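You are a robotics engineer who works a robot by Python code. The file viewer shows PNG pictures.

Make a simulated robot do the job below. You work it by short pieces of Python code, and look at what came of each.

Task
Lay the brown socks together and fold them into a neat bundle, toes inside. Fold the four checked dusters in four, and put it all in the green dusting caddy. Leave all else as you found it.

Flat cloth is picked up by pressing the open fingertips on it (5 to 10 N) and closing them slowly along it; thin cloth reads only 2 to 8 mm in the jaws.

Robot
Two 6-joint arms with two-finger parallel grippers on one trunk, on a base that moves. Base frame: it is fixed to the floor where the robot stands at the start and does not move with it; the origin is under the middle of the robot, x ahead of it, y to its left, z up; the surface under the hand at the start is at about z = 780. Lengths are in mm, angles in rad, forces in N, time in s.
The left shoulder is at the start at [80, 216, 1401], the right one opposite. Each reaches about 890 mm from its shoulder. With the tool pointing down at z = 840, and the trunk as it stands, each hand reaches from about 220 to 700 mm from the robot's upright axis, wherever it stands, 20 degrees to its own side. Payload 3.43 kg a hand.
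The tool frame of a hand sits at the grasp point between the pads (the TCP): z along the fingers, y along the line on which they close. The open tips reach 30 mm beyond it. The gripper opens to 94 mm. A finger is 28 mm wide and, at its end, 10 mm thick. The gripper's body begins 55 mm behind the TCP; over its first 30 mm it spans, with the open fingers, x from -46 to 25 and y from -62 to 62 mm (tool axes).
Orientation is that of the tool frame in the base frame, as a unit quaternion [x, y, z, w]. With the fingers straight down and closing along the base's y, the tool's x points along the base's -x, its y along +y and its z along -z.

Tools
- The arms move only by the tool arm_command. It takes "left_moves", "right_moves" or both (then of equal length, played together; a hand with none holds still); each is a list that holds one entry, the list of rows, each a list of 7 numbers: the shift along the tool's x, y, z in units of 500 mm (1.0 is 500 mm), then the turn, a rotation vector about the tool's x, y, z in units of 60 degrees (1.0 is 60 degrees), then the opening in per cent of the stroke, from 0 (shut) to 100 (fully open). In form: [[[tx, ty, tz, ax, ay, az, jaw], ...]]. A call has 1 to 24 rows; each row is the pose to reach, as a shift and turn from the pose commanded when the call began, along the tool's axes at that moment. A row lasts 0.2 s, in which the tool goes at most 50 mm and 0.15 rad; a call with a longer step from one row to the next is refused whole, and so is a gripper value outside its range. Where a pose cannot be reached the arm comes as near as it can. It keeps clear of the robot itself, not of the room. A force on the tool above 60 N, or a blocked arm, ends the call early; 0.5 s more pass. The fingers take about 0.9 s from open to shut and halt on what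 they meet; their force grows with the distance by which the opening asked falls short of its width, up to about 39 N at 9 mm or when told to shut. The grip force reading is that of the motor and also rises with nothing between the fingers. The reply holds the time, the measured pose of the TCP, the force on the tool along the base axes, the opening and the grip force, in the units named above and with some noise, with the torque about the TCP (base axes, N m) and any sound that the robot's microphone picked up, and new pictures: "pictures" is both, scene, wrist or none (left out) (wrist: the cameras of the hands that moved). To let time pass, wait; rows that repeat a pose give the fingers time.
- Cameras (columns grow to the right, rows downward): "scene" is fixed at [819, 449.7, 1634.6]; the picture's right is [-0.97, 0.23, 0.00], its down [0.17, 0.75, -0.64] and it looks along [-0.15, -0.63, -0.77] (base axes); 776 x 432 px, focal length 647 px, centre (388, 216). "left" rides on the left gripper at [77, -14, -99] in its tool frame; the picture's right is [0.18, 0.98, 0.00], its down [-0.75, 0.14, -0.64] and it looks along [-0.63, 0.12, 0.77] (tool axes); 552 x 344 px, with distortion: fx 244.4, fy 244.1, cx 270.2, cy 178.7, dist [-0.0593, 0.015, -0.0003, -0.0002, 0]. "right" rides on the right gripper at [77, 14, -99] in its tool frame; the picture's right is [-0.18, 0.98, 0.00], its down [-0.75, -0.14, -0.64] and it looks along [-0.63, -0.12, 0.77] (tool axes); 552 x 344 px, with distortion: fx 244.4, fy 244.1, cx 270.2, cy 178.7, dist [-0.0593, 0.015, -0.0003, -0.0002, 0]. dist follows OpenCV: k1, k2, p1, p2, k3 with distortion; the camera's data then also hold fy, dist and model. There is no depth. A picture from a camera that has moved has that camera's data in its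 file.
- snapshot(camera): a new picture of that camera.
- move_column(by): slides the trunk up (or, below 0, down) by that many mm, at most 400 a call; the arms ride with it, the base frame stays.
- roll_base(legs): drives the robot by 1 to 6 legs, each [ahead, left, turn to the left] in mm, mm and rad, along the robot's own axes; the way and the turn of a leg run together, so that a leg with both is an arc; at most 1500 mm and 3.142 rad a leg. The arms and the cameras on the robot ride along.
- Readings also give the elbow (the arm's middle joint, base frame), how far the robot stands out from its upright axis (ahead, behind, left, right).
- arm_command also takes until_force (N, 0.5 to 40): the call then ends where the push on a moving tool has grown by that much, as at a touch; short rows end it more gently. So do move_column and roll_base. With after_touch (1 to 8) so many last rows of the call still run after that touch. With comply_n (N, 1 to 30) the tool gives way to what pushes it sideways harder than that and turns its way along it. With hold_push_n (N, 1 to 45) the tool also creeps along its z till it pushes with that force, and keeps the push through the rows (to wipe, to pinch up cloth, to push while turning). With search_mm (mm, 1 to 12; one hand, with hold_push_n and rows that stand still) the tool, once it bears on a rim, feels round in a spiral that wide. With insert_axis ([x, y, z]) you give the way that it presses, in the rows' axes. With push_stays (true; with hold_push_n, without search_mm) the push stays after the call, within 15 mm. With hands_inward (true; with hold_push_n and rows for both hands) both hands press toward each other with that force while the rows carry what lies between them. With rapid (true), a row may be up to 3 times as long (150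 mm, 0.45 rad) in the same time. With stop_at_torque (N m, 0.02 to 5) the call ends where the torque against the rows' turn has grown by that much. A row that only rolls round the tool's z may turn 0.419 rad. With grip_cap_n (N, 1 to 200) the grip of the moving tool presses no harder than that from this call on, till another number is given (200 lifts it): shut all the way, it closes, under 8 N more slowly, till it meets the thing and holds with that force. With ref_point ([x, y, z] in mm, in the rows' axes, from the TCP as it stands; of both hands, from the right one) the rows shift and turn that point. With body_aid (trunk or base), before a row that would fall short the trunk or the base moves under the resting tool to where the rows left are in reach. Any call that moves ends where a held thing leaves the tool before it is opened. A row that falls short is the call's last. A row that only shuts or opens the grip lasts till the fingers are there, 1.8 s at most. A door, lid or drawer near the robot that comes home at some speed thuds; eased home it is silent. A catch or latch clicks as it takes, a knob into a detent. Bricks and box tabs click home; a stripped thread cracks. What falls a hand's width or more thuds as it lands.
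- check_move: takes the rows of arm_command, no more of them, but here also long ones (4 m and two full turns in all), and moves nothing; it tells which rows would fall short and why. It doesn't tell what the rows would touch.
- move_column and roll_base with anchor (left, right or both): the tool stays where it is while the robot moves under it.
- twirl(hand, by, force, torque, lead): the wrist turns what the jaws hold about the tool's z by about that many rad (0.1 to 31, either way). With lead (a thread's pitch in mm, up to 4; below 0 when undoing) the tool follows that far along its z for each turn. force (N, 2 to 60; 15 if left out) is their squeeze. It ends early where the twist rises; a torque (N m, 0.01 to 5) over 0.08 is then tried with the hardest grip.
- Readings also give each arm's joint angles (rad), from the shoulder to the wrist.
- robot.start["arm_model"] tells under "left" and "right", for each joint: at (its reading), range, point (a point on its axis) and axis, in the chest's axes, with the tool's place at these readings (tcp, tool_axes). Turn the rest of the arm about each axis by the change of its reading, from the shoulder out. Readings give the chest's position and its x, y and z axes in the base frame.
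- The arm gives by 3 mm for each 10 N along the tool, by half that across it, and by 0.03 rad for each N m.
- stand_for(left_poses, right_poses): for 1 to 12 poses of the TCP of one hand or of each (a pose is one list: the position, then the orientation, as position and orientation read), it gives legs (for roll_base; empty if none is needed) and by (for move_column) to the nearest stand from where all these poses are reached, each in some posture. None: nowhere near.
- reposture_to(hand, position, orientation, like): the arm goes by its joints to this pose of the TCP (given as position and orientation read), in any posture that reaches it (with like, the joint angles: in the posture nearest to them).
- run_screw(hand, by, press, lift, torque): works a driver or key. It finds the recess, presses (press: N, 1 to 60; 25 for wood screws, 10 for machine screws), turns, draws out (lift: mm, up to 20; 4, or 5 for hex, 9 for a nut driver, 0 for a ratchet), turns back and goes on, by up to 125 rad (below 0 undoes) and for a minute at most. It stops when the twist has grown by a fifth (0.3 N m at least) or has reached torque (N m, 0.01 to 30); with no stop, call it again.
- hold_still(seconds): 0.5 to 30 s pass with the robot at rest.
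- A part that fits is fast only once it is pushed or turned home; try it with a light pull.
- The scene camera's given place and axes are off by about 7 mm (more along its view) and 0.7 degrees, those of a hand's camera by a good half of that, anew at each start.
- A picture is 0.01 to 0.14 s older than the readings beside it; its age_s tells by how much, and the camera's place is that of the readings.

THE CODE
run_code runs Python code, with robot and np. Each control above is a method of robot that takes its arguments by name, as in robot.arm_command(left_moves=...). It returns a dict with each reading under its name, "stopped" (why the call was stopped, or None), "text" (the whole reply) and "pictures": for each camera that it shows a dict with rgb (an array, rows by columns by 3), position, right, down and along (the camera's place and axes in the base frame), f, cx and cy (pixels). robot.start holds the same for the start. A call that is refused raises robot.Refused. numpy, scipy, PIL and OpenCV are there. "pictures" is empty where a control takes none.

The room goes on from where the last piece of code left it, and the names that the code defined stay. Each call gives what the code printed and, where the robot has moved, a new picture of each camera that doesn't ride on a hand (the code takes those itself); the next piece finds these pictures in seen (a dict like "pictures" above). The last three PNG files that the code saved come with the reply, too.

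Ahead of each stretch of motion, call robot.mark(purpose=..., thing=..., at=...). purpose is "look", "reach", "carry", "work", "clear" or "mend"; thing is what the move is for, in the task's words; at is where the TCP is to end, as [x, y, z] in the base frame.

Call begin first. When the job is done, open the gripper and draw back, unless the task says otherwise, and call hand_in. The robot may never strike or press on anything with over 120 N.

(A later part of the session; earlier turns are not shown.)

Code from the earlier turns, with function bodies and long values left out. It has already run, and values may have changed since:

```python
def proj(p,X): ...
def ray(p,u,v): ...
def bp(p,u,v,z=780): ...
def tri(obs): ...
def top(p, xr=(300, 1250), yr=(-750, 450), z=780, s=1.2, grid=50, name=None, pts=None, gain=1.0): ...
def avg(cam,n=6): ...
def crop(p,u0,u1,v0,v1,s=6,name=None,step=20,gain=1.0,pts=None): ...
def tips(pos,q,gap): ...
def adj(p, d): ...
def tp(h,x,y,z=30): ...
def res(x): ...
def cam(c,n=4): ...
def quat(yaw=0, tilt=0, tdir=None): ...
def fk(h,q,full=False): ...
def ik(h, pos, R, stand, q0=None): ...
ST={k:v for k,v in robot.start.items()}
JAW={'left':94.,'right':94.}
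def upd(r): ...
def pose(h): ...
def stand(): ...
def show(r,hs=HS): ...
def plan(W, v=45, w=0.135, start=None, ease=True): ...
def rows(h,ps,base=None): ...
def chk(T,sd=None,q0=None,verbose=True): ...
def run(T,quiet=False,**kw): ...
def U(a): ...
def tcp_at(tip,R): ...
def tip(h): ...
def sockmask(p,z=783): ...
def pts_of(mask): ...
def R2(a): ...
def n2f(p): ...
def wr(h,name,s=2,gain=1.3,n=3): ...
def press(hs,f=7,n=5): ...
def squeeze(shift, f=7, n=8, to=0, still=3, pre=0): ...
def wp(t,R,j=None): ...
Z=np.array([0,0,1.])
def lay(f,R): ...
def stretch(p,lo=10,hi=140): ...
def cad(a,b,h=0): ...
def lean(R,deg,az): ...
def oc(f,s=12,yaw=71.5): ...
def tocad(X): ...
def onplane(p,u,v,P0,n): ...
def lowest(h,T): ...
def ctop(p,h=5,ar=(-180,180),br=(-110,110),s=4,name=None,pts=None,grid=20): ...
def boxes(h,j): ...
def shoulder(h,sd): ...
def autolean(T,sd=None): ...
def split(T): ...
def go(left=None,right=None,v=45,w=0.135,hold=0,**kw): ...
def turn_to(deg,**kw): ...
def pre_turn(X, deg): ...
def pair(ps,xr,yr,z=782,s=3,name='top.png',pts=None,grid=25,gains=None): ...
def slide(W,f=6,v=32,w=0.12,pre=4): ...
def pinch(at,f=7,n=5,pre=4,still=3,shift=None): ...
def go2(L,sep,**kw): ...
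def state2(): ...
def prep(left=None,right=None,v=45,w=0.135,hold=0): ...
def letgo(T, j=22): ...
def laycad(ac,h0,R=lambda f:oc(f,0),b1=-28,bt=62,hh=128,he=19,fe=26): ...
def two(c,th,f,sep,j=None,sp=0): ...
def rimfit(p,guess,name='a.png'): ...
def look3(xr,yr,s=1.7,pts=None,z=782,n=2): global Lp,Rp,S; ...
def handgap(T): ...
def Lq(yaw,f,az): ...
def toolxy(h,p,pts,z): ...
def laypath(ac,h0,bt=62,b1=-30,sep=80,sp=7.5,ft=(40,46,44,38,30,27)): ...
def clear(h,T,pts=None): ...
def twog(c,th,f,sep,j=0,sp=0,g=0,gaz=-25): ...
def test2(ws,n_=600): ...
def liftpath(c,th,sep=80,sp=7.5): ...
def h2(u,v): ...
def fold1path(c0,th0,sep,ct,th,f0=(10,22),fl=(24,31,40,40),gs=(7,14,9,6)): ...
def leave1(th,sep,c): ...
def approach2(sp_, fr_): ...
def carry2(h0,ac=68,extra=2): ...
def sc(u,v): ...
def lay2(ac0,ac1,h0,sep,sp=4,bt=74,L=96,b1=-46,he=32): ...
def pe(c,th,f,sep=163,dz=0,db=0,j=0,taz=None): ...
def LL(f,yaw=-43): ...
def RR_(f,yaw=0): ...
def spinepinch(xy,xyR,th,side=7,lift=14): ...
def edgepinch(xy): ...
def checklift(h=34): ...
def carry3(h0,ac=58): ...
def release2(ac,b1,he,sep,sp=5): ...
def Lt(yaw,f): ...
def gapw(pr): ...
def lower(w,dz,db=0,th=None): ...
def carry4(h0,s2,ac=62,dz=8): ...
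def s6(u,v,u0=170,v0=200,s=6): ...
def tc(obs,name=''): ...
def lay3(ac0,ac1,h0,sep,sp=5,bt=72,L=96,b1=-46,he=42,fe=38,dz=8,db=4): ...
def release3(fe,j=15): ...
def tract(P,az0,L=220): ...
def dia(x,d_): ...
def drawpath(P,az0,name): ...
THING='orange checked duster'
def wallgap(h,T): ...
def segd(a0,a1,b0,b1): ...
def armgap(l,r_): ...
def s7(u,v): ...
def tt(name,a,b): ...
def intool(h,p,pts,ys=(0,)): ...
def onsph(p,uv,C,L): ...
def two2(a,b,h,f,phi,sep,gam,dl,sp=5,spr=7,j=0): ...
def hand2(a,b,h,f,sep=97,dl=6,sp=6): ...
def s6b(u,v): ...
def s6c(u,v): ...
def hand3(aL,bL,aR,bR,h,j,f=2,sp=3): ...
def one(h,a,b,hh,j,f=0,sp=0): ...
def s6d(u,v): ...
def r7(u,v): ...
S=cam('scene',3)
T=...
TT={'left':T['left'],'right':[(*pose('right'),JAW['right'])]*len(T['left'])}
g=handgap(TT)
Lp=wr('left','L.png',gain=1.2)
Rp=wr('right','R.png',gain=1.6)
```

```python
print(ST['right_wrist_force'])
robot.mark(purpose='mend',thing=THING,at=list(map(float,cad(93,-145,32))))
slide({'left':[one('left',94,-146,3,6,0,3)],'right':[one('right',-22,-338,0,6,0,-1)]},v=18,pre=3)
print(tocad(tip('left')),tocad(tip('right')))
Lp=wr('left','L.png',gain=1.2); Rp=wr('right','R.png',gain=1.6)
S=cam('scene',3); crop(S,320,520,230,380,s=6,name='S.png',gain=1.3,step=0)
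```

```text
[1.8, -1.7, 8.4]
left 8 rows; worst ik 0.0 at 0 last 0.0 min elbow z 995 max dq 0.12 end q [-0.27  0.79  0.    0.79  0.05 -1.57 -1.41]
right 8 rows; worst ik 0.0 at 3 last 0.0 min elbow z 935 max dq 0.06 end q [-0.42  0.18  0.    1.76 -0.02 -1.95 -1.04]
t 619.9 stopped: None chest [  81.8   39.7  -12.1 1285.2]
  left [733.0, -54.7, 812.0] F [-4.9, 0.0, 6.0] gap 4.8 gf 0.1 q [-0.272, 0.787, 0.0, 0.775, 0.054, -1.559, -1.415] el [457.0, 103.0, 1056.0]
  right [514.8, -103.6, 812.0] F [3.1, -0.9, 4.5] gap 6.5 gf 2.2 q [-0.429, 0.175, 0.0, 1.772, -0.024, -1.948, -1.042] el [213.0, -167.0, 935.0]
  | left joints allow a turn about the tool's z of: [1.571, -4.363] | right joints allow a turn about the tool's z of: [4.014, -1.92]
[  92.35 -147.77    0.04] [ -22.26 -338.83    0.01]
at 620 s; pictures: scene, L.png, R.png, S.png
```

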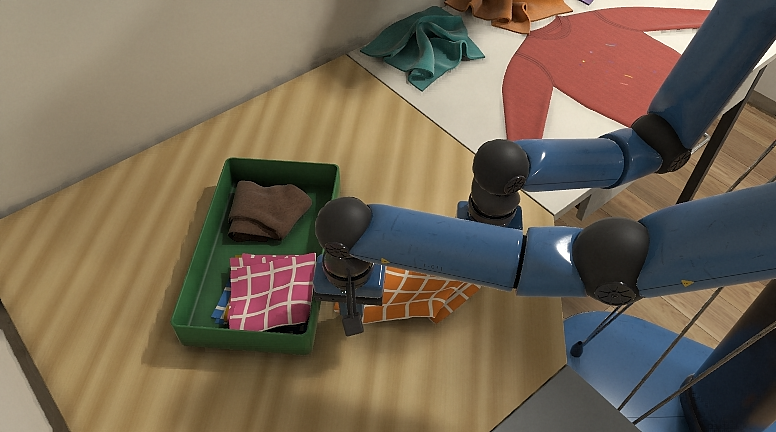

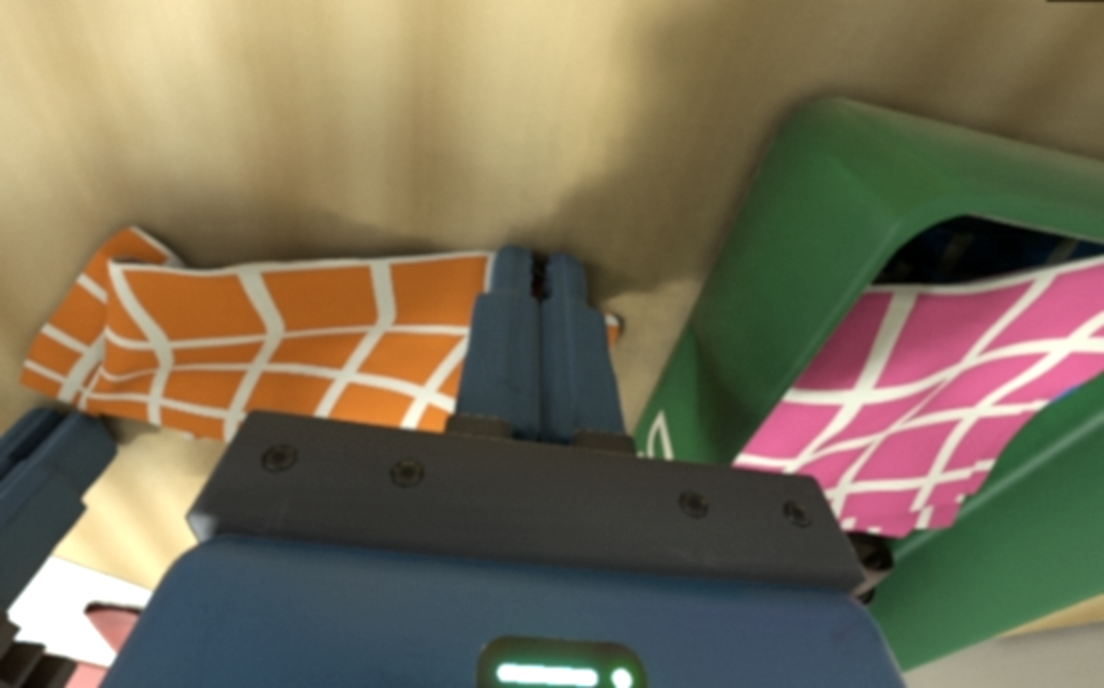

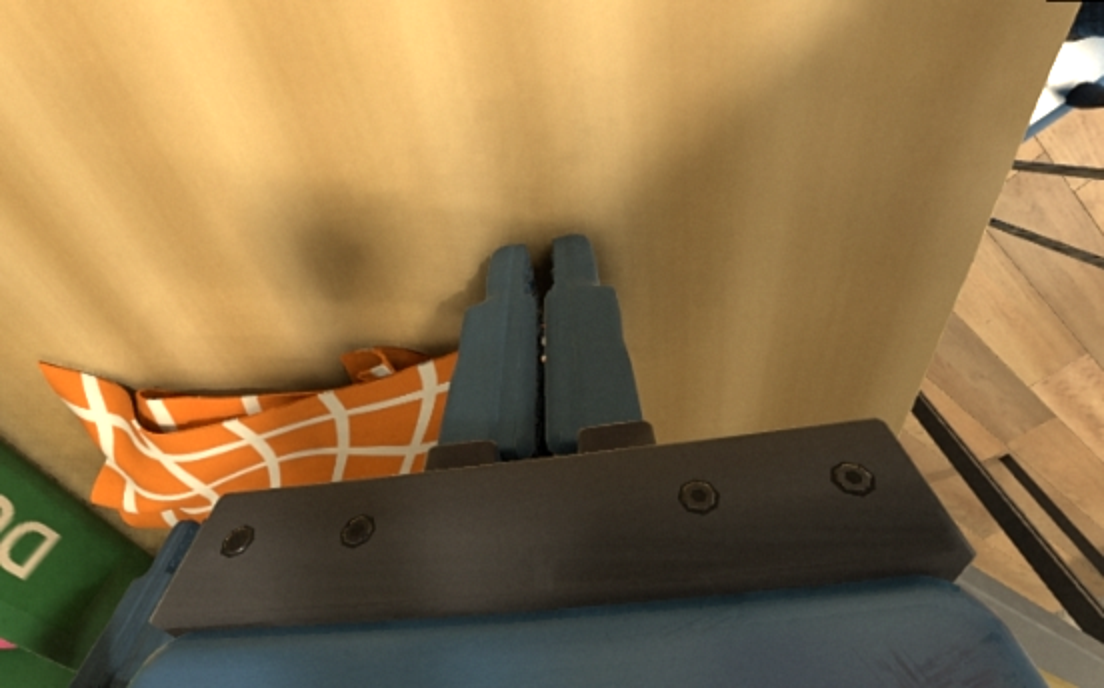

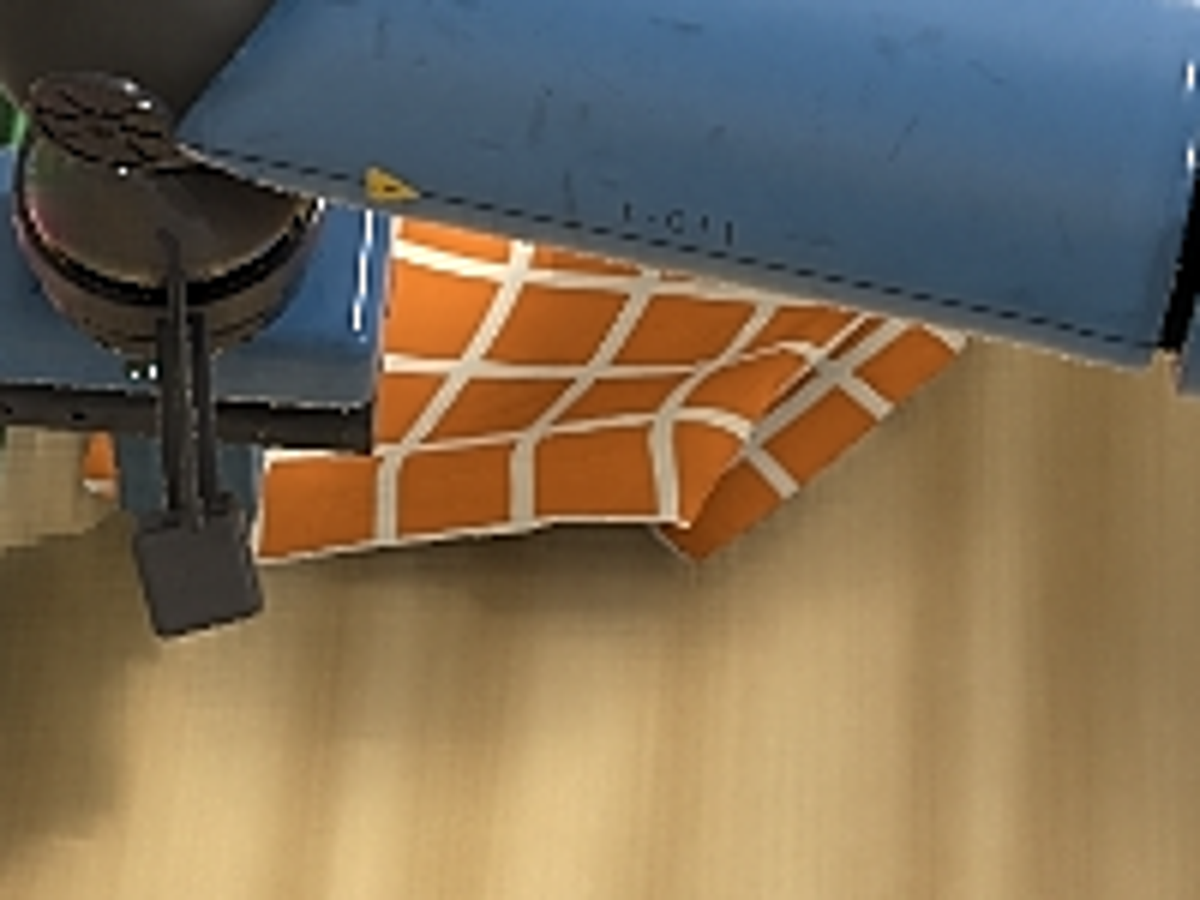

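```python
for n,(u,v) in dict(foc=(40,361),l1f=(88,375),l2f=(135,420),l3f=(232,422),l4f=(327,393),l5f=(427,362),tuck=(137,392),low3=(250,397),pleat=(342,357),x11=(95,412),hem1=(68,405)).items():
    print(n,[tocad(bp(Rp,*h2(u,v),z)).round(0) for z in (784,792,802)])
for n,(u,v) in dict(nsc=(131,227),noc=(22,382),n1=(27,365),n2=(42,325),n3=(80,278),main=(108,262),l7f=(62,398)).items():
    print(n,[tocad(bp(Lp,*h2(u,v),z)).round(0) for z in (784,792,802)])
for n,(u,v) in dict(nsc=(695,560),n3=(792,493),n2=(888,413),n1=(960,345),main=(688,522)).items():
    print(n,[tocad(bp(S,*s6(u,v,320,230),z)).round(0) for z in (784,792,802)])
```

```text
foc [array([ -24., -156.,    2.]), array([ -29., -168.,   10.]), array([ -34., -184.,   20.])]
l1f [array([ -15., -169.,    2.]), array([ -20., -180.,   10.]), array([ -27., -195.,   20.])]
l2f [array([   9., -170.,    2.]), array([   2., -182.,   10.]), array([  -6., -196.,   20.])]
l3f [array([  16., -209.,    2.]), array([   9., -218.,   10.]), array([  -0., -229.,   20.])]
l4f [array([   8., -253.,    2.]), array([   1., -259.,   10.]), array([  -7., -267.,   20.])]
l5f [array([  -0., -293.,    2.]), array([  -6., -297.,   10.]), array([ -14., -302.,   20.])]
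tuck [array([  -5., -182.,    2.]), array([ -10., -192.,   10.]), array([ -18., -206.,   20.])]
low3 [array([   5., -224.,    2.]), array([  -2., -232.,   10.]), array([ -10., -242.,   20.])]
pleat [array([  -7., -266.,    2.]), array([ -13., -271.,   10.]), array([ -20., -278.,   20.])]
x11 [array([   2., -157.,    2.]), array([  -4., -169.,   10.]), array([ -12., -185.,   20.])]
hem1 [array([  -3., -149.,    2.]), array([  -9., -161.,   10.]), array([ -16., -178.,   20.])]
nsc [array([  94., -268.,    2.]), array([ 100., -261.,   10.]), array([ 107., -253.,   20.])]
noc [array([  12., -342.,    2.]), array([  22., -331.,   10.]), array([  36., -316.,   20.])]
n1 [array([  23., -334.,    2.]), array([  33., -323.,   10.]), array([  45., -309.,   20.])]
n2 [array([  46., -317.,    2.]), array([  55., -307.,   10.]), array([  66., -295.,   20.])]
n3 [array([  71., -293.,    2.]), array([  78., -285.,   10.]), array([  87., -274.,   20.])]
main [array([  80., -281.,    2.]), array([  86., -273.,   10.]), array([  94., -263.,   20.])]
l7f [array([   4., -330.,    2.]), array([  15., -319.,   10.]), array([  29., -306.,   20.])]
nsc [array([  92., -274.,    2.]), array([  97., -274.,   10.]), array([ 103., -273.,   20.])]
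n3 [array([  70., -298.,    2.]), array([  75., -297.,   10.]), array([  81., -297.,   20.])]
n2 [array([  43., -322.,    2.]), array([  49., -322.,   10.]), array([  55., -320.,   20.])]
n1 [array([  20., -341.,    2.]), array([  26., -340.,   10.]), array([  33., -339.,   20.])]
main [array([  81., -272.,    2.]), array([  86., -272.,   10.]), array([  92., -271.,   20.])]
at 620 s; pictures: none, as the robot has not moved
```

```python
Lp=cam('left',6); crop(Lp,0,130,100,240,s=8,name='L.png',gain=1.3,step=10)
Rp=cam('right',6); crop(Rp,10,250,160,275,s=6,name='R.png',gain=1.7,step=0)
for q in [(-8,-352,0),(-8,-326,0),(-36,-352,0),(-36,-326,0),(9,-347,2)]:
    print(q,proj(Lp,cad(*q)).round(1))
```

```text
(-8, -352, 0) [ 12.8 203. ]
(-8, -326, 0) [ 43.9 207. ]
(-36, -352, 0) [ 28.9 222.2]
(-36, -326, 0) [ 57.2 225.8]
(9, -347, 2) [  6.  192.1]
at 620 s; pictures: L.png, R.png
```

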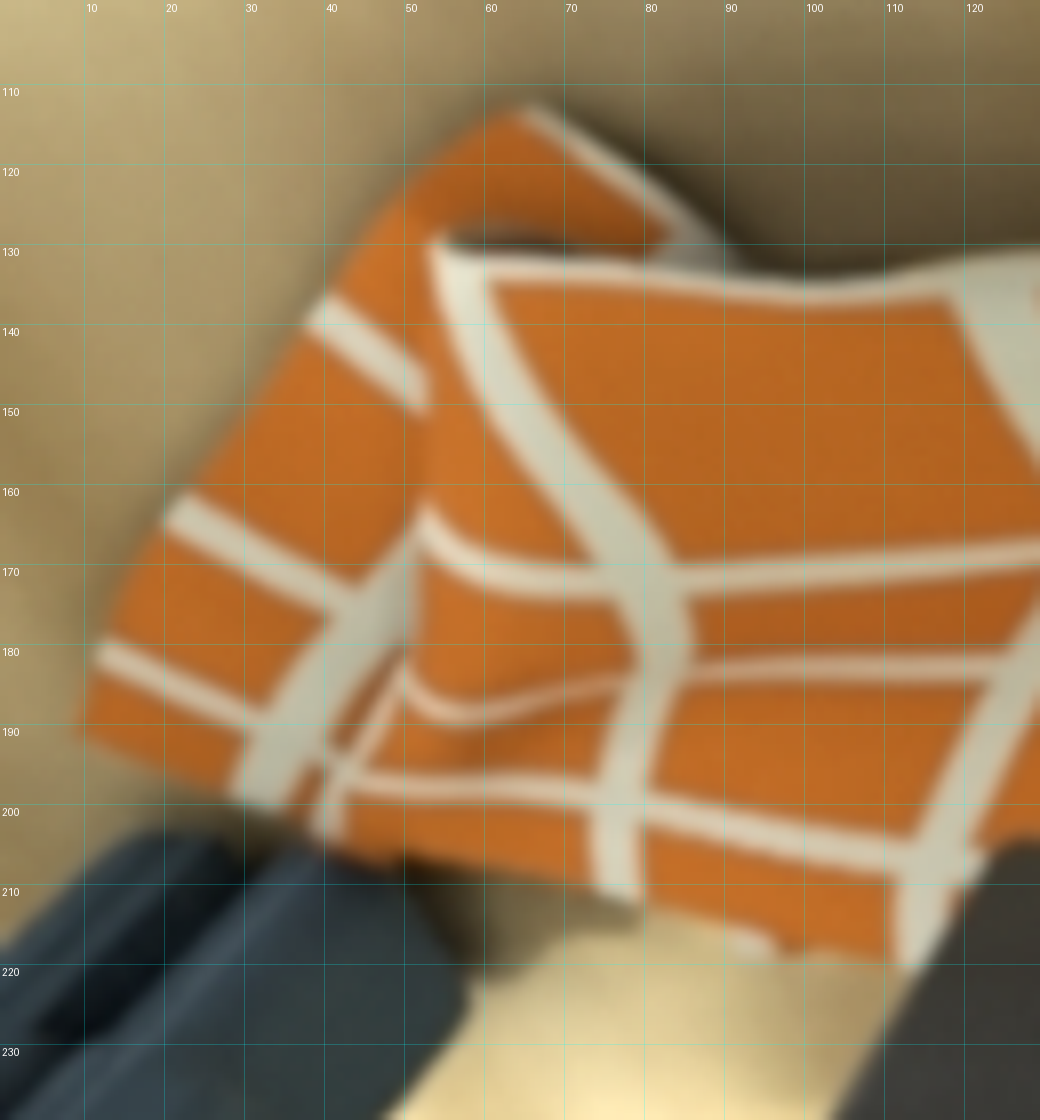

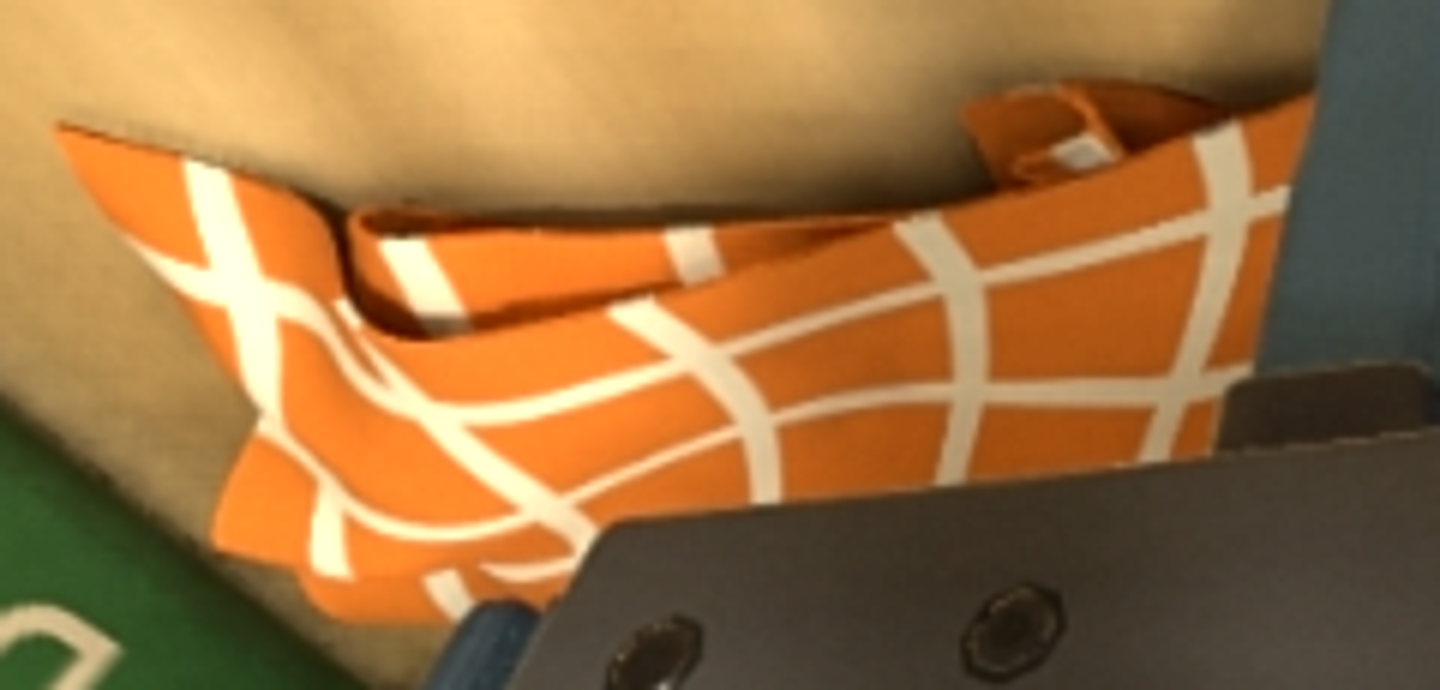

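```python
def hw(a,b,hh,yaw,j,l=0,laz=0): return wp(cad(a,b,hh),lean(quat(yaw),l,laz),j)
robot.mark(purpose='mend',thing=THING,at=list(map(float,cad(27,-327,48))))
ws=[hw(-24,-342,18,62,10,2,110),hw(-8,-348,32,5,24,6,115),hw(24,-331,22,-55,34,5,125)]
T=prep(right=ws,v=25,w=0.14)
TT={'right':T['right'],'left':[(*pose('left'),JAW['left'])]*len(T['right'])}
g=handgap(TT); print(g,[armgap(TT['left'][i],TT['right'][i]) for i in (0,len(TT['left'])//2,-1)]); assert g[0]>3
run(T)
Lp=cam('left',4); crop(Lp,0,160,90,240,s=6,name='L.png',gain=1.3,step=10)
Rp=wr('right','R.png',gain=1.6)
```

```text
right extra tilt [0. 2. 4. 4. 6. 6. 6. 6. 6. 6. 6. 4. 4. 4. 2. 2. 2.]
right 17 rows; worst ik 0.9 at 14 last 0.0 min elbow z 932 max dq 0.15 end q [-0.45  0.27  0.    1.71  0.09 -1.97  1.24]
   right rim (181.2, 'body', 16) low (859.9, 'carr', 0)
(64.1, 'body', 16) [(159, np.float64(0.0), np.float64(0.0)), (175, np.float64(0.0), np.float64(0.0)), (126, np.float64(0.0), np.float64(0.0))]
t 624.3 stopped: None chest [  82.6   39.5  -12.1 1285.2]
  right [537.3, -65.6, 831.0] F [-1.3, -0.3, 0.2] gap 35.0 gf 0.0 q [-0.454, 0.274, 0.0, 1.695, 0.093, -1.979, 1.239] el [246.0, -156.0, 946.0]
  | right joints allow a turn about the tool's z of: [1.745, -4.189]
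at 624 s; pictures: scene, L.png, R.png
```

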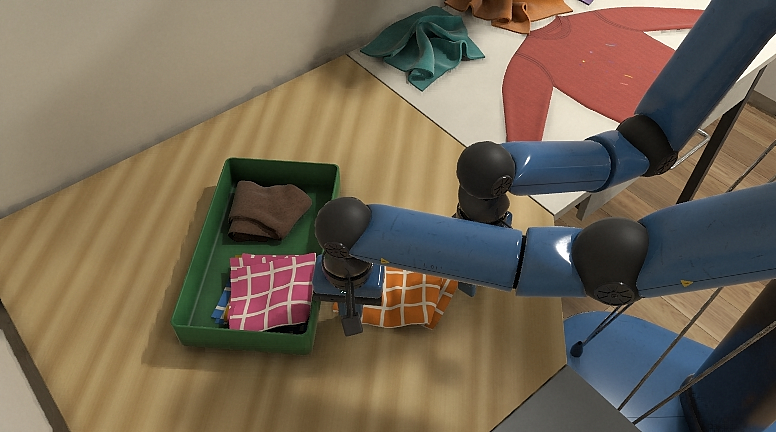

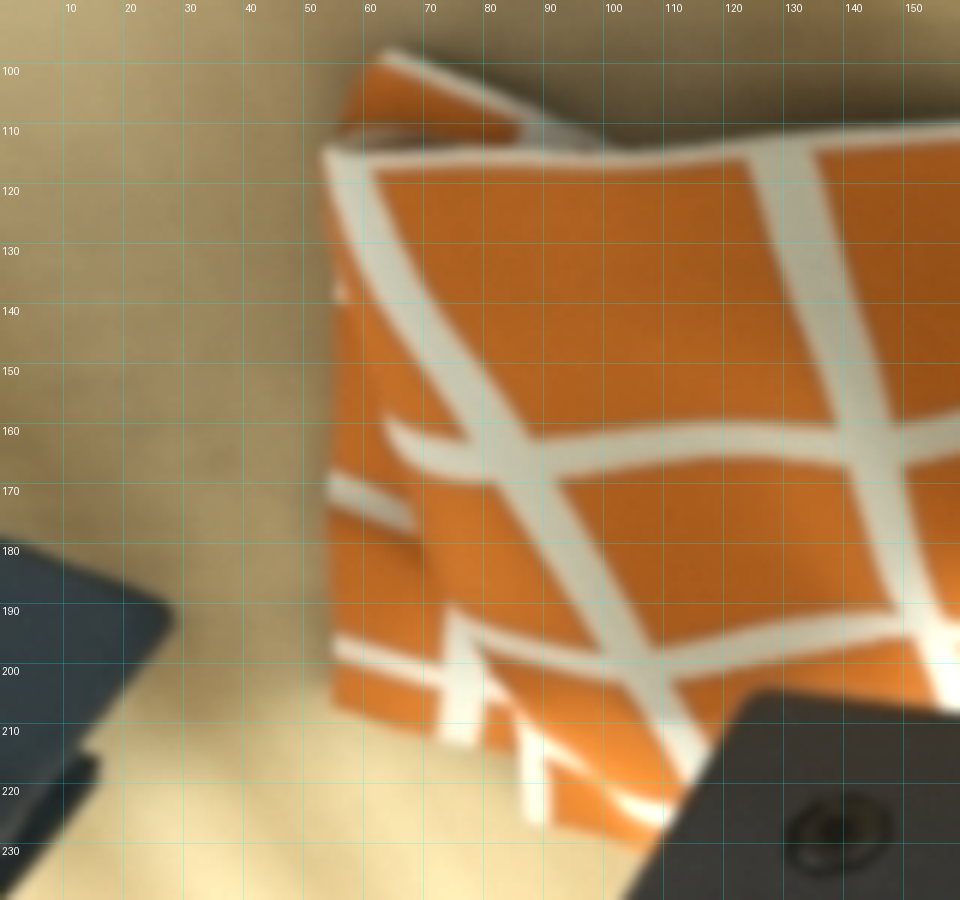

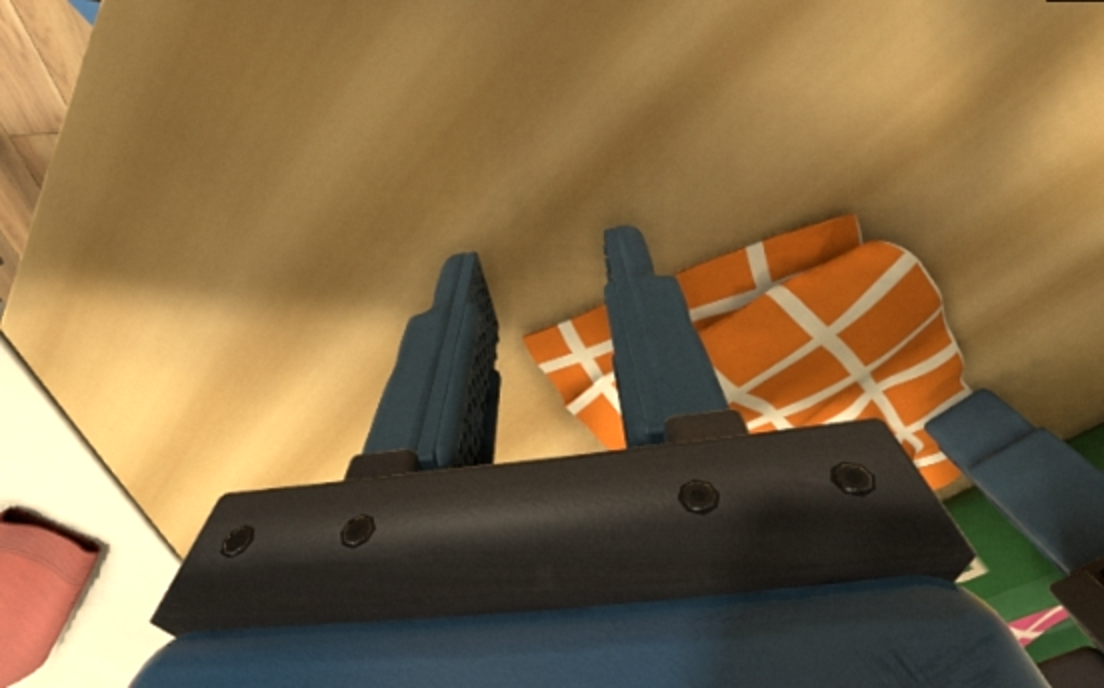

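```python
Rp=cam('right',5); crop(Rp,230,490,90,250,s=5,name='R.png',gain=1.6,step=0)
for n,(u,v),(ul,vl) in [('noc',(524,337),(54,207)),('n1',(565,322),(55,197.5)),('l7f',(545,370),(75,213.5)),('l6f',(571,412),(89,227)),('nsc',(855,215),(63,98.5))]:
    X,e=tri([(Rp,*h2(u,v)),(Lp,ul,vl)]); print(n,tocad(X).round(0),np.round(e,1),tocad(bp(Rp,*h2(u,v),783)).round(0))
for n,(u,v) in dict(n3=(753,243),f1=(697,330),f2=(770,290),f3=(860,245)).items():
    print(n,[tocad(bp(Rp,*h2(u,v),z)).round(0) for z in (783,790,796)])
```

```text
noc [  -6. -315.   -1.] [0.6 0.6] [  -4. -316.    1.]
n1 [   9. -308.   -1.] [1. 1.] [  10. -310.    1.]
l7f [ -12. -299.   -1.] [0.5 0.5] [ -10. -301.    1.]
l6f [ -14. -283.    9.] [0.6 0.6] [ -18. -278.    1.]
nsc [ 102. -267.   -2.] [0.5 0.5] [ 102. -270.    1.]
n3 [array([  74., -286.,    1.]), array([  74., -290.,    8.]), array([  73., -294.,   14.])]
f1 [array([  41., -272.,    1.]), array([  42., -277.,    8.]), array([  43., -281.,   14.])]
f2 [array([  68., -267.,    1.]), array([  68., -272.,    8.]), array([  68., -276.,   14.])]
f3 [array([  98., -259.,    1.]), array([  97., -264.,    8.]), array([  96., -269.,   14.])]
at 624 s; pictures: R.png
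```

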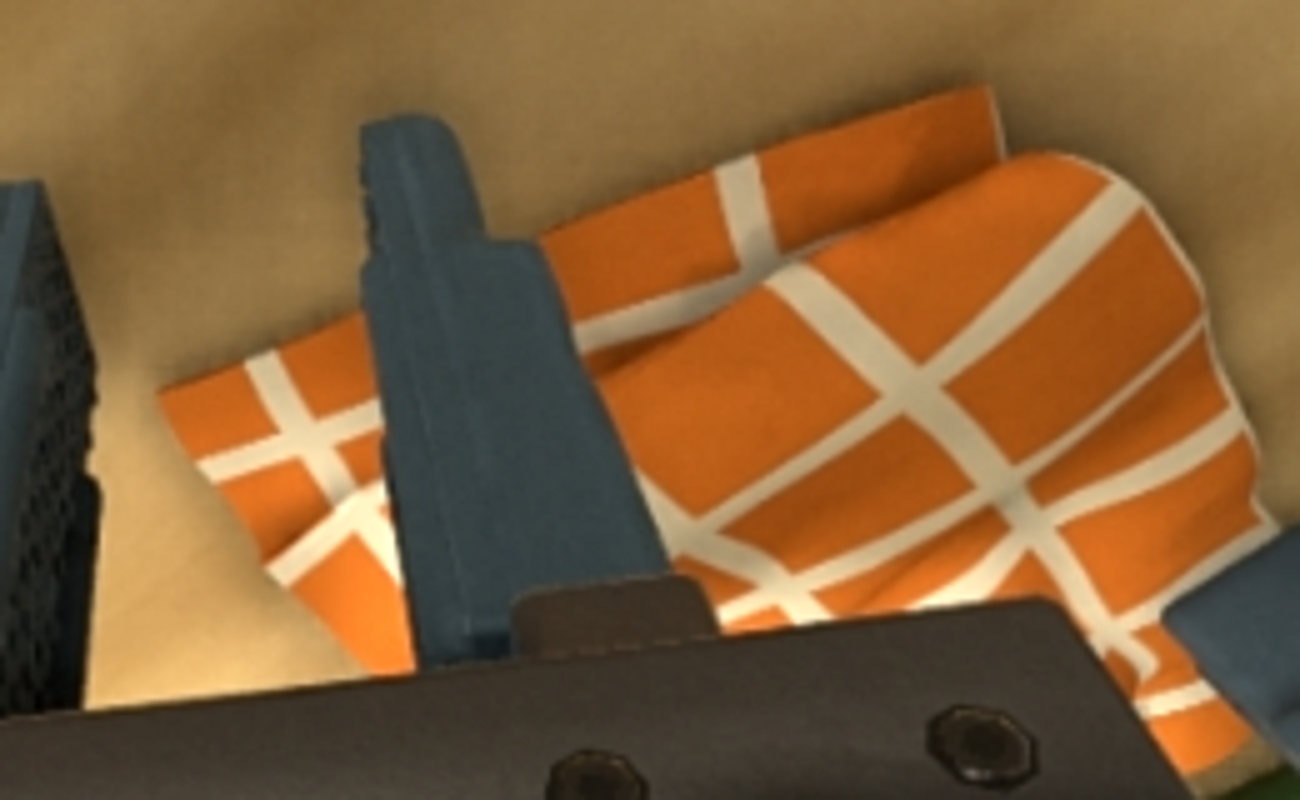

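```python
robot.mark(purpose='mend',thing=THING,at=list(map(float,cad(17,-309,32))))
T=prep(right=[hw(19,-317,14,-46,35,5,130),hw(17,-309,6,-41,35,4,139)],v=12)
TT={'right':T['right'],'left':[(*pose('left'),JAW['left'])]*len(T['right'])}
g=handgap(TT); print(g,armgap(TT['left'][-1],TT['right'][-1])); assert g[0]>3
run(T)
Rp=cam('right',3); crop(Rp,200,400,90,240,s=5,name='R0.png',gain=1.6,step=0)
p,R=pose('right')
pinch({'right':p-3*Z},f=8,n=5,pre=4,still=4)
Rp=cam('right',3); crop(Rp,200,400,90,240,s=5,name='R.png',gain=1.6,step=0)
Lp=cam('left',4); crop(Lp,0,160,90,240,s=6,name='L.png',gain=1.3,step=0)
```

```text
right 4 rows; worst ik 0.0 at 0 last 0.0 min elbow z 949 max dq 0.11 end q [-0.43  0.33  0.    1.58  0.06 -1.94  0.96]
   right rim (158.7, 'back', 3) low (854.6, 'carr', 3)
(46.5, 'body', 3) (119, np.float64(0.0), np.float64(0.0))
t 625.5 stopped: None chest [  82.7   39.5  -12.1 1285.2]
  right [557.2, -77.5, 817.7] F [-0.1, 1.7, -0.1] gap 35.0 gf 0.0 q [-0.431, 0.325, 0.0, 1.578, 0.059, -1.943, 0.956] el [263.0, -155.0, 954.0]
  | right joints allow a turn about the tool's z of: [1.92, -3.84]
t 634.1 stopped: None chest [  81.8   39.6  -12.1 1285.3]
  right [557.3, -77.4, 813.1] F [-1.3, -0.7, 8.0] gap 2.4 gf 10.5 q [-0.431, 0.319, 0.0, 1.569, 0.059, -1.923, 0.953] el [262.0, -155.0, 953.0]
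  | right joints allow a turn about the tool's z of: [1.92, -3.84]
at 634 s; pictures: scene, R0.png, R.png, L.png
```

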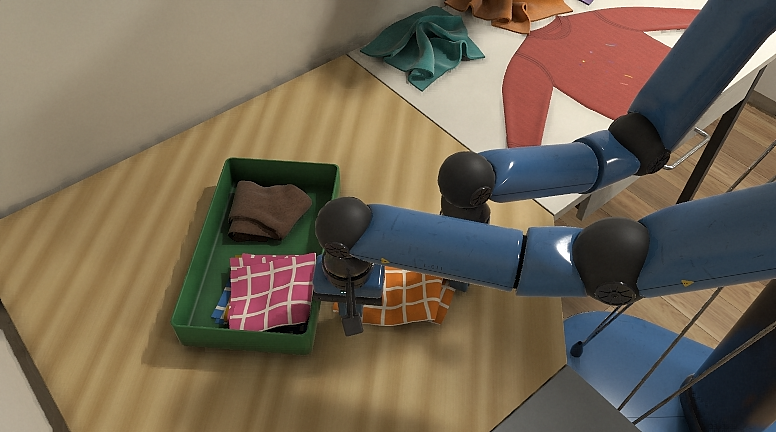

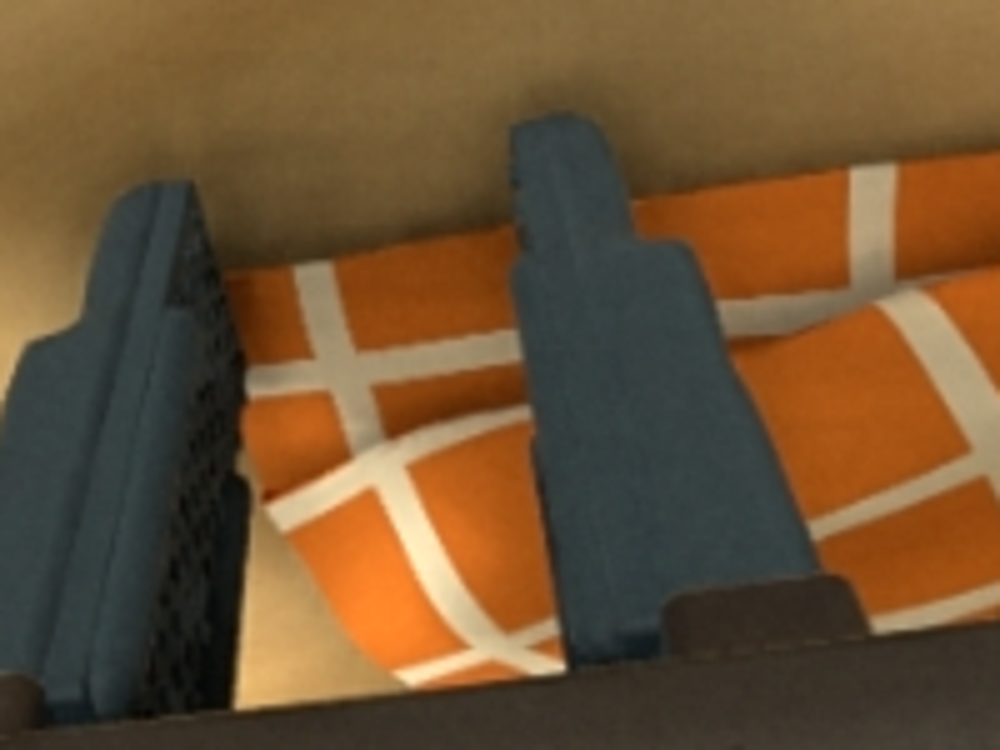

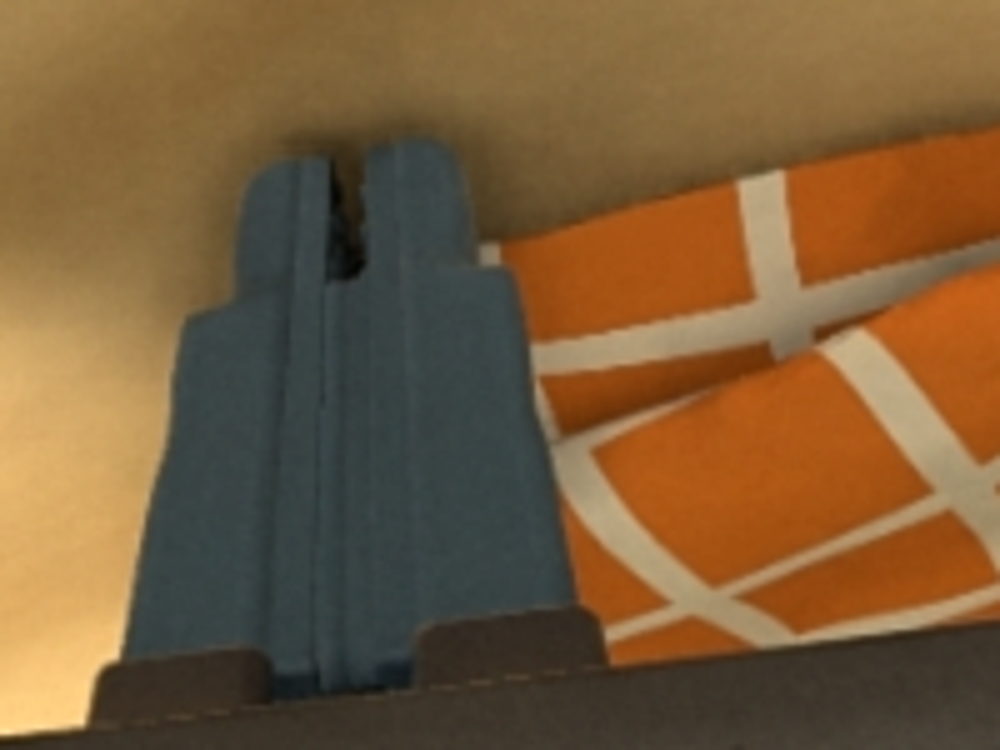

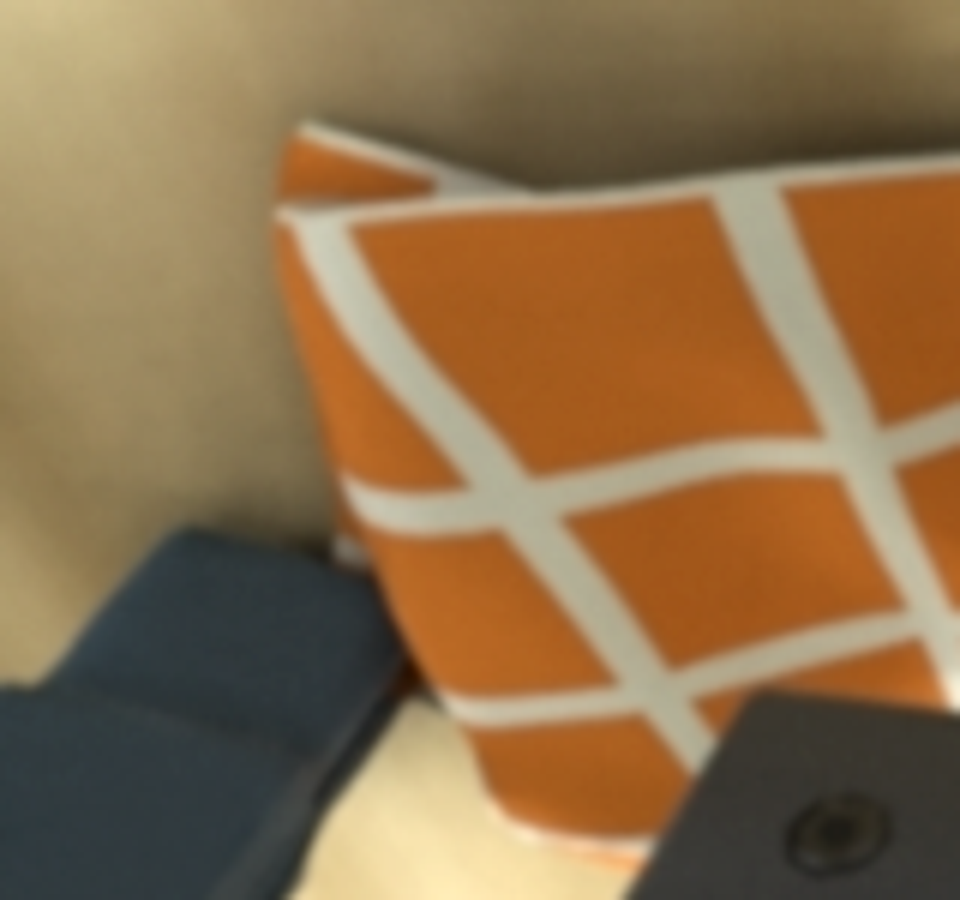

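```python
robot.mark(purpose='mend',thing=THING,at=list(map(float,cad(15,-160,60))))
L=[hw(90,-149,18,-115,10,3,-110),hw(60,-155,36,-155,24,3,-110),hw(18,-160,34,-193,34,4,-103)]
Rw=[hw(12,-313,12,-40,0,5,135),hw(-15,-328,22,-36,0,9,115),hw(-35,-335,24,-32,0,12,100)]
T=prep(left=L,right=Rw,v=25,w=0.14)
g=handgap(T); print(g,[armgap(T['left'][i],T['right'][i]) for i in (0,len(T['left'])//2,-1)]); assert g[0]>3
run(T)
Lp=wr('left','L.png',gain=1.2); Rp=wr('right','R.png',gain=1.6)
S=cam('scene',3); crop(S,320,520,210,360,s=6,name='S.png',gain=1.3,step=0)
```

```text
right extra tilt [0. 0. 2. 2. 2. 4. 4. 4. 4. 4. 2. 2.]
left 12 rows; worst ik 0.0 at 7 last 0.0 min elbow z 1050 max dq 0.13 end q [-0.39  0.78  0.    0.89  0.07 -1.65 -2.76]
right 12 rows; worst ik 0.8 at 10 last 0.5 min elbow z 934 max dq 0.06 end q [-0.26  0.17  0.    1.84  0.23 -1.99  0.7 ]
   left rim (28.6, 'carr', 0) low (862.8, 'carr', 0)
   right rim (161.5, 'back', 0) low (857.9, 'carr', 0)
(47.9, 'body', 0) [(123, np.float64(0.0), np.float64(0.0)), (161, np.float64(0.0), np.float64(0.0)), (162, np.float64(0.0), np.float64(0.5))]
t 636.9 stopped: None chest [  83.6   39.3  -12.1 1285.2]
  left [698.7, -120.7, 843.0] F [0.7, 0.7, -1.3] gap 33.3 gf 0.1 q [-0.394, 0.787, 0.0, 0.876, 0.058, -1.644, -2.758] el [439.0, 73.0, 1056.0]
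  right [514.8, -124.4, 832.2] F [-1.8, -1.2, -0.2] gap 2.4 gf 10.5 q [-0.262, 0.166, 0.0, 1.836, 0.232, -1.988, 0.709] el [213.0, -183.0, 934.0]
  | left joints allow a turn about the tool's z of: [0.175, -5.76] | right joints allow a turn about the tool's z of: [2.269, -3.665]
at 637 s; pictures: scene, L.png, R.png, S.png
```

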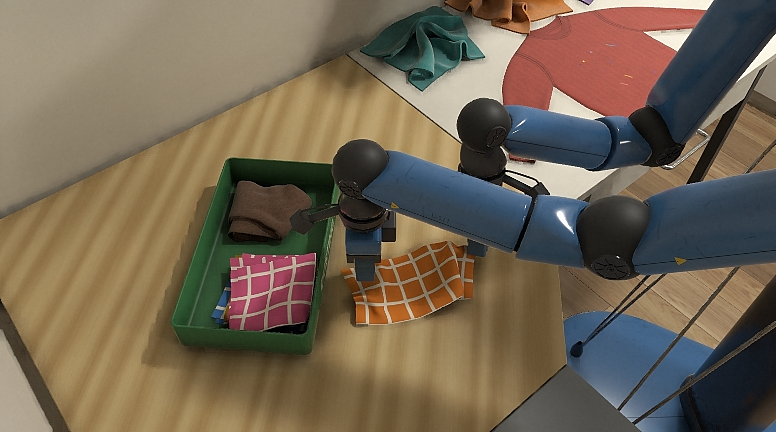

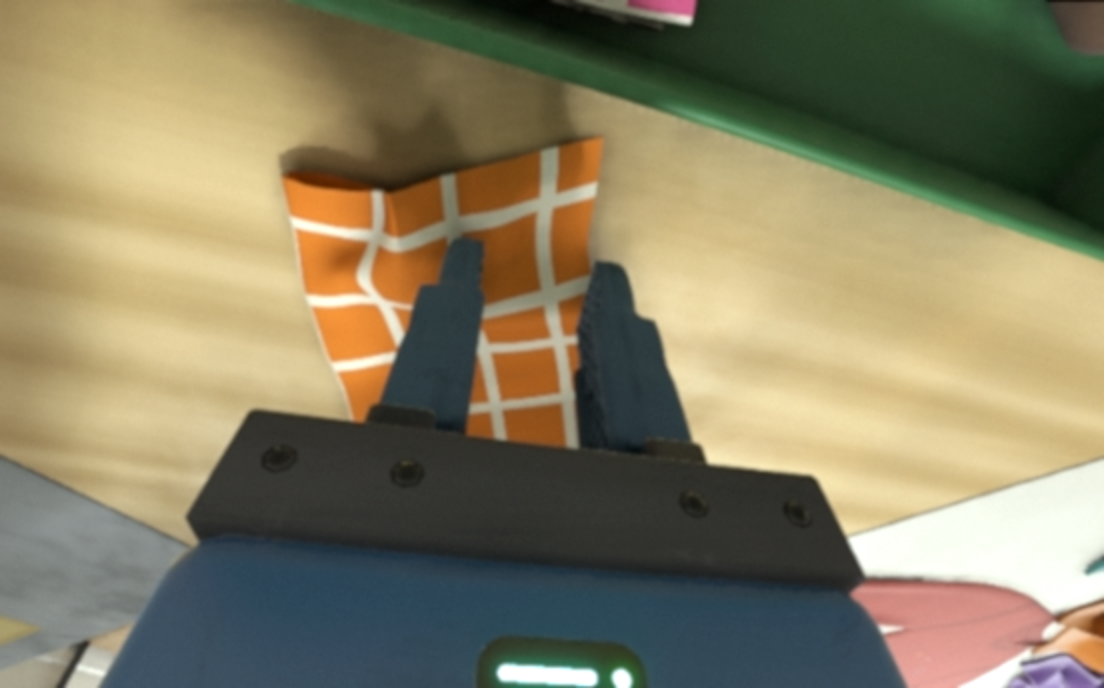

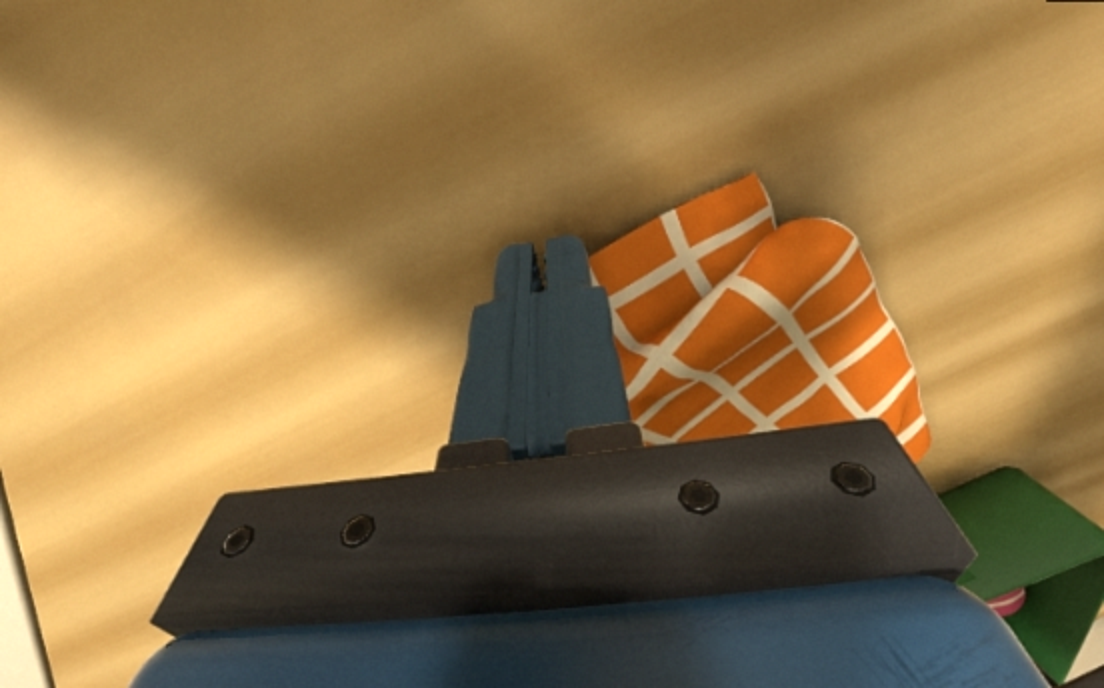

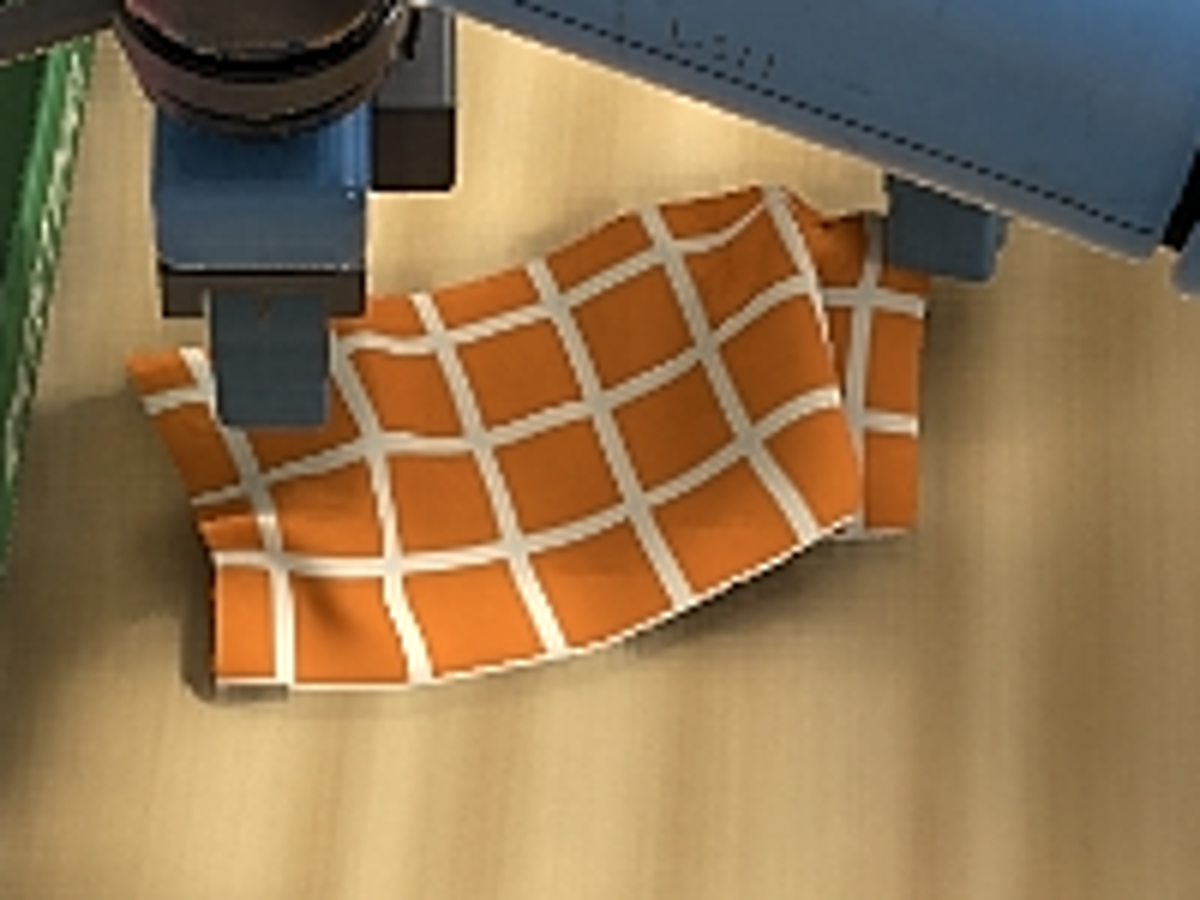

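```python
for n,(u,v),(us,vs) in [('foc',(602,139),(128,355)),('h1',(550,148),(147,405)),('h2',(448,174),(193,500)),('h3',(378,191),(215,558)),('fsc',(283,176),(218,683)),('f1',(597,190),(190,350)),('x22',(455,312),(375,445))]:
    X,e=tri([(Lp,*h2(u,v)),(S,*s6(us,vs,320,210))]); print(n,tocad(X).round(0),np.round(e,1),tocad(bp(Lp,*h2(u,v),783)).round(0))
```

```text
foc [   4. -118.   -4.] [0.9 0.9] [   6. -116.    1.]
h1 [  20. -125.   -3.] [0.9 0.9] [  21. -123.    1.]
h2 [  51. -141.    0.] [1. 1.] [  51. -140.    1.]
h3 [  72. -150.    7.] [0.9 0.9] [  73. -152.    1.]
fsc [ 104. -155.    0.] [0.3 0.3] [ 103. -154.    1.]
f1 [  -1. -135.   -5.] [0.3 0.3] [   1. -133.    1.]
x22 [  39. -187.   14.] [1.7 1.7] [  39. -195.    1.]
at 637 s; pictures: none, as the robot has not moved
```

```python
robot.mark(purpose='mend',thing=THING,at=list(map(float,cad(23,-128,32))))
T=prep(left=[hw(23,-134,20,-180,34,3,-30),hw(24,-128,6,-175,34,3,5)],v=[20,12])
run(T)
Lp=cam('left',3); crop(Lp,170,370,90,240,s=5,name='L0.png',gain=1.3,step=0)
p,R=pose('left')
pinch({'left':p-3*Z},f=8,n=5,pre=4,still=4)
Lp=cam('left',3); crop(Lp,170,370,90,240,s=5,name='L.png',gain=1.3,step=0)
S=cam('scene',3); crop(S,320,520,210,360,s=6,name='S.png',gain=1.3,step=0)
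```

```text
left 5 rows; worst ik 0.0 at 4 last 0.0 min elbow z 1063 max dq 0.13 end q [-0.41  0.96  0.    0.47 -0.03 -1.38 -2.43]
   left rim (7.8, 'fing', 4) low (855.0, 'carr', 4)
t 638.4 stopped: None chest [  83.6   39.4  -12.1 1285.2]
  left [727.6, -127.3, 817.9] F [-1.1, 0.1, -0.3] gap 33.3 gf 0.0 q [-0.405, 0.946, 0.0, 0.485, -0.03, -1.391, -2.438] el [464.0, 51.0, 1104.0]
  | left joints allow a turn about the tool's z of: [0.524, -5.411]
t 641.8 stopped: None chest [  82.3   39.9  -12.1 1285.3]
  left [729.0, -128.1, 812.0] F [-0.9, 0.0, 9.0] gap 1.7 gf 28.7 q [-0.405, 1.011, 0.0, 0.332, -0.033, -1.302, -2.429] el [473.0, 45.0, 1124.0]
  | left joints allow a turn about the tool's z of: [0.524, -5.411]
at 642 s; pictures: scene, L0.png, L.png, S.png
```

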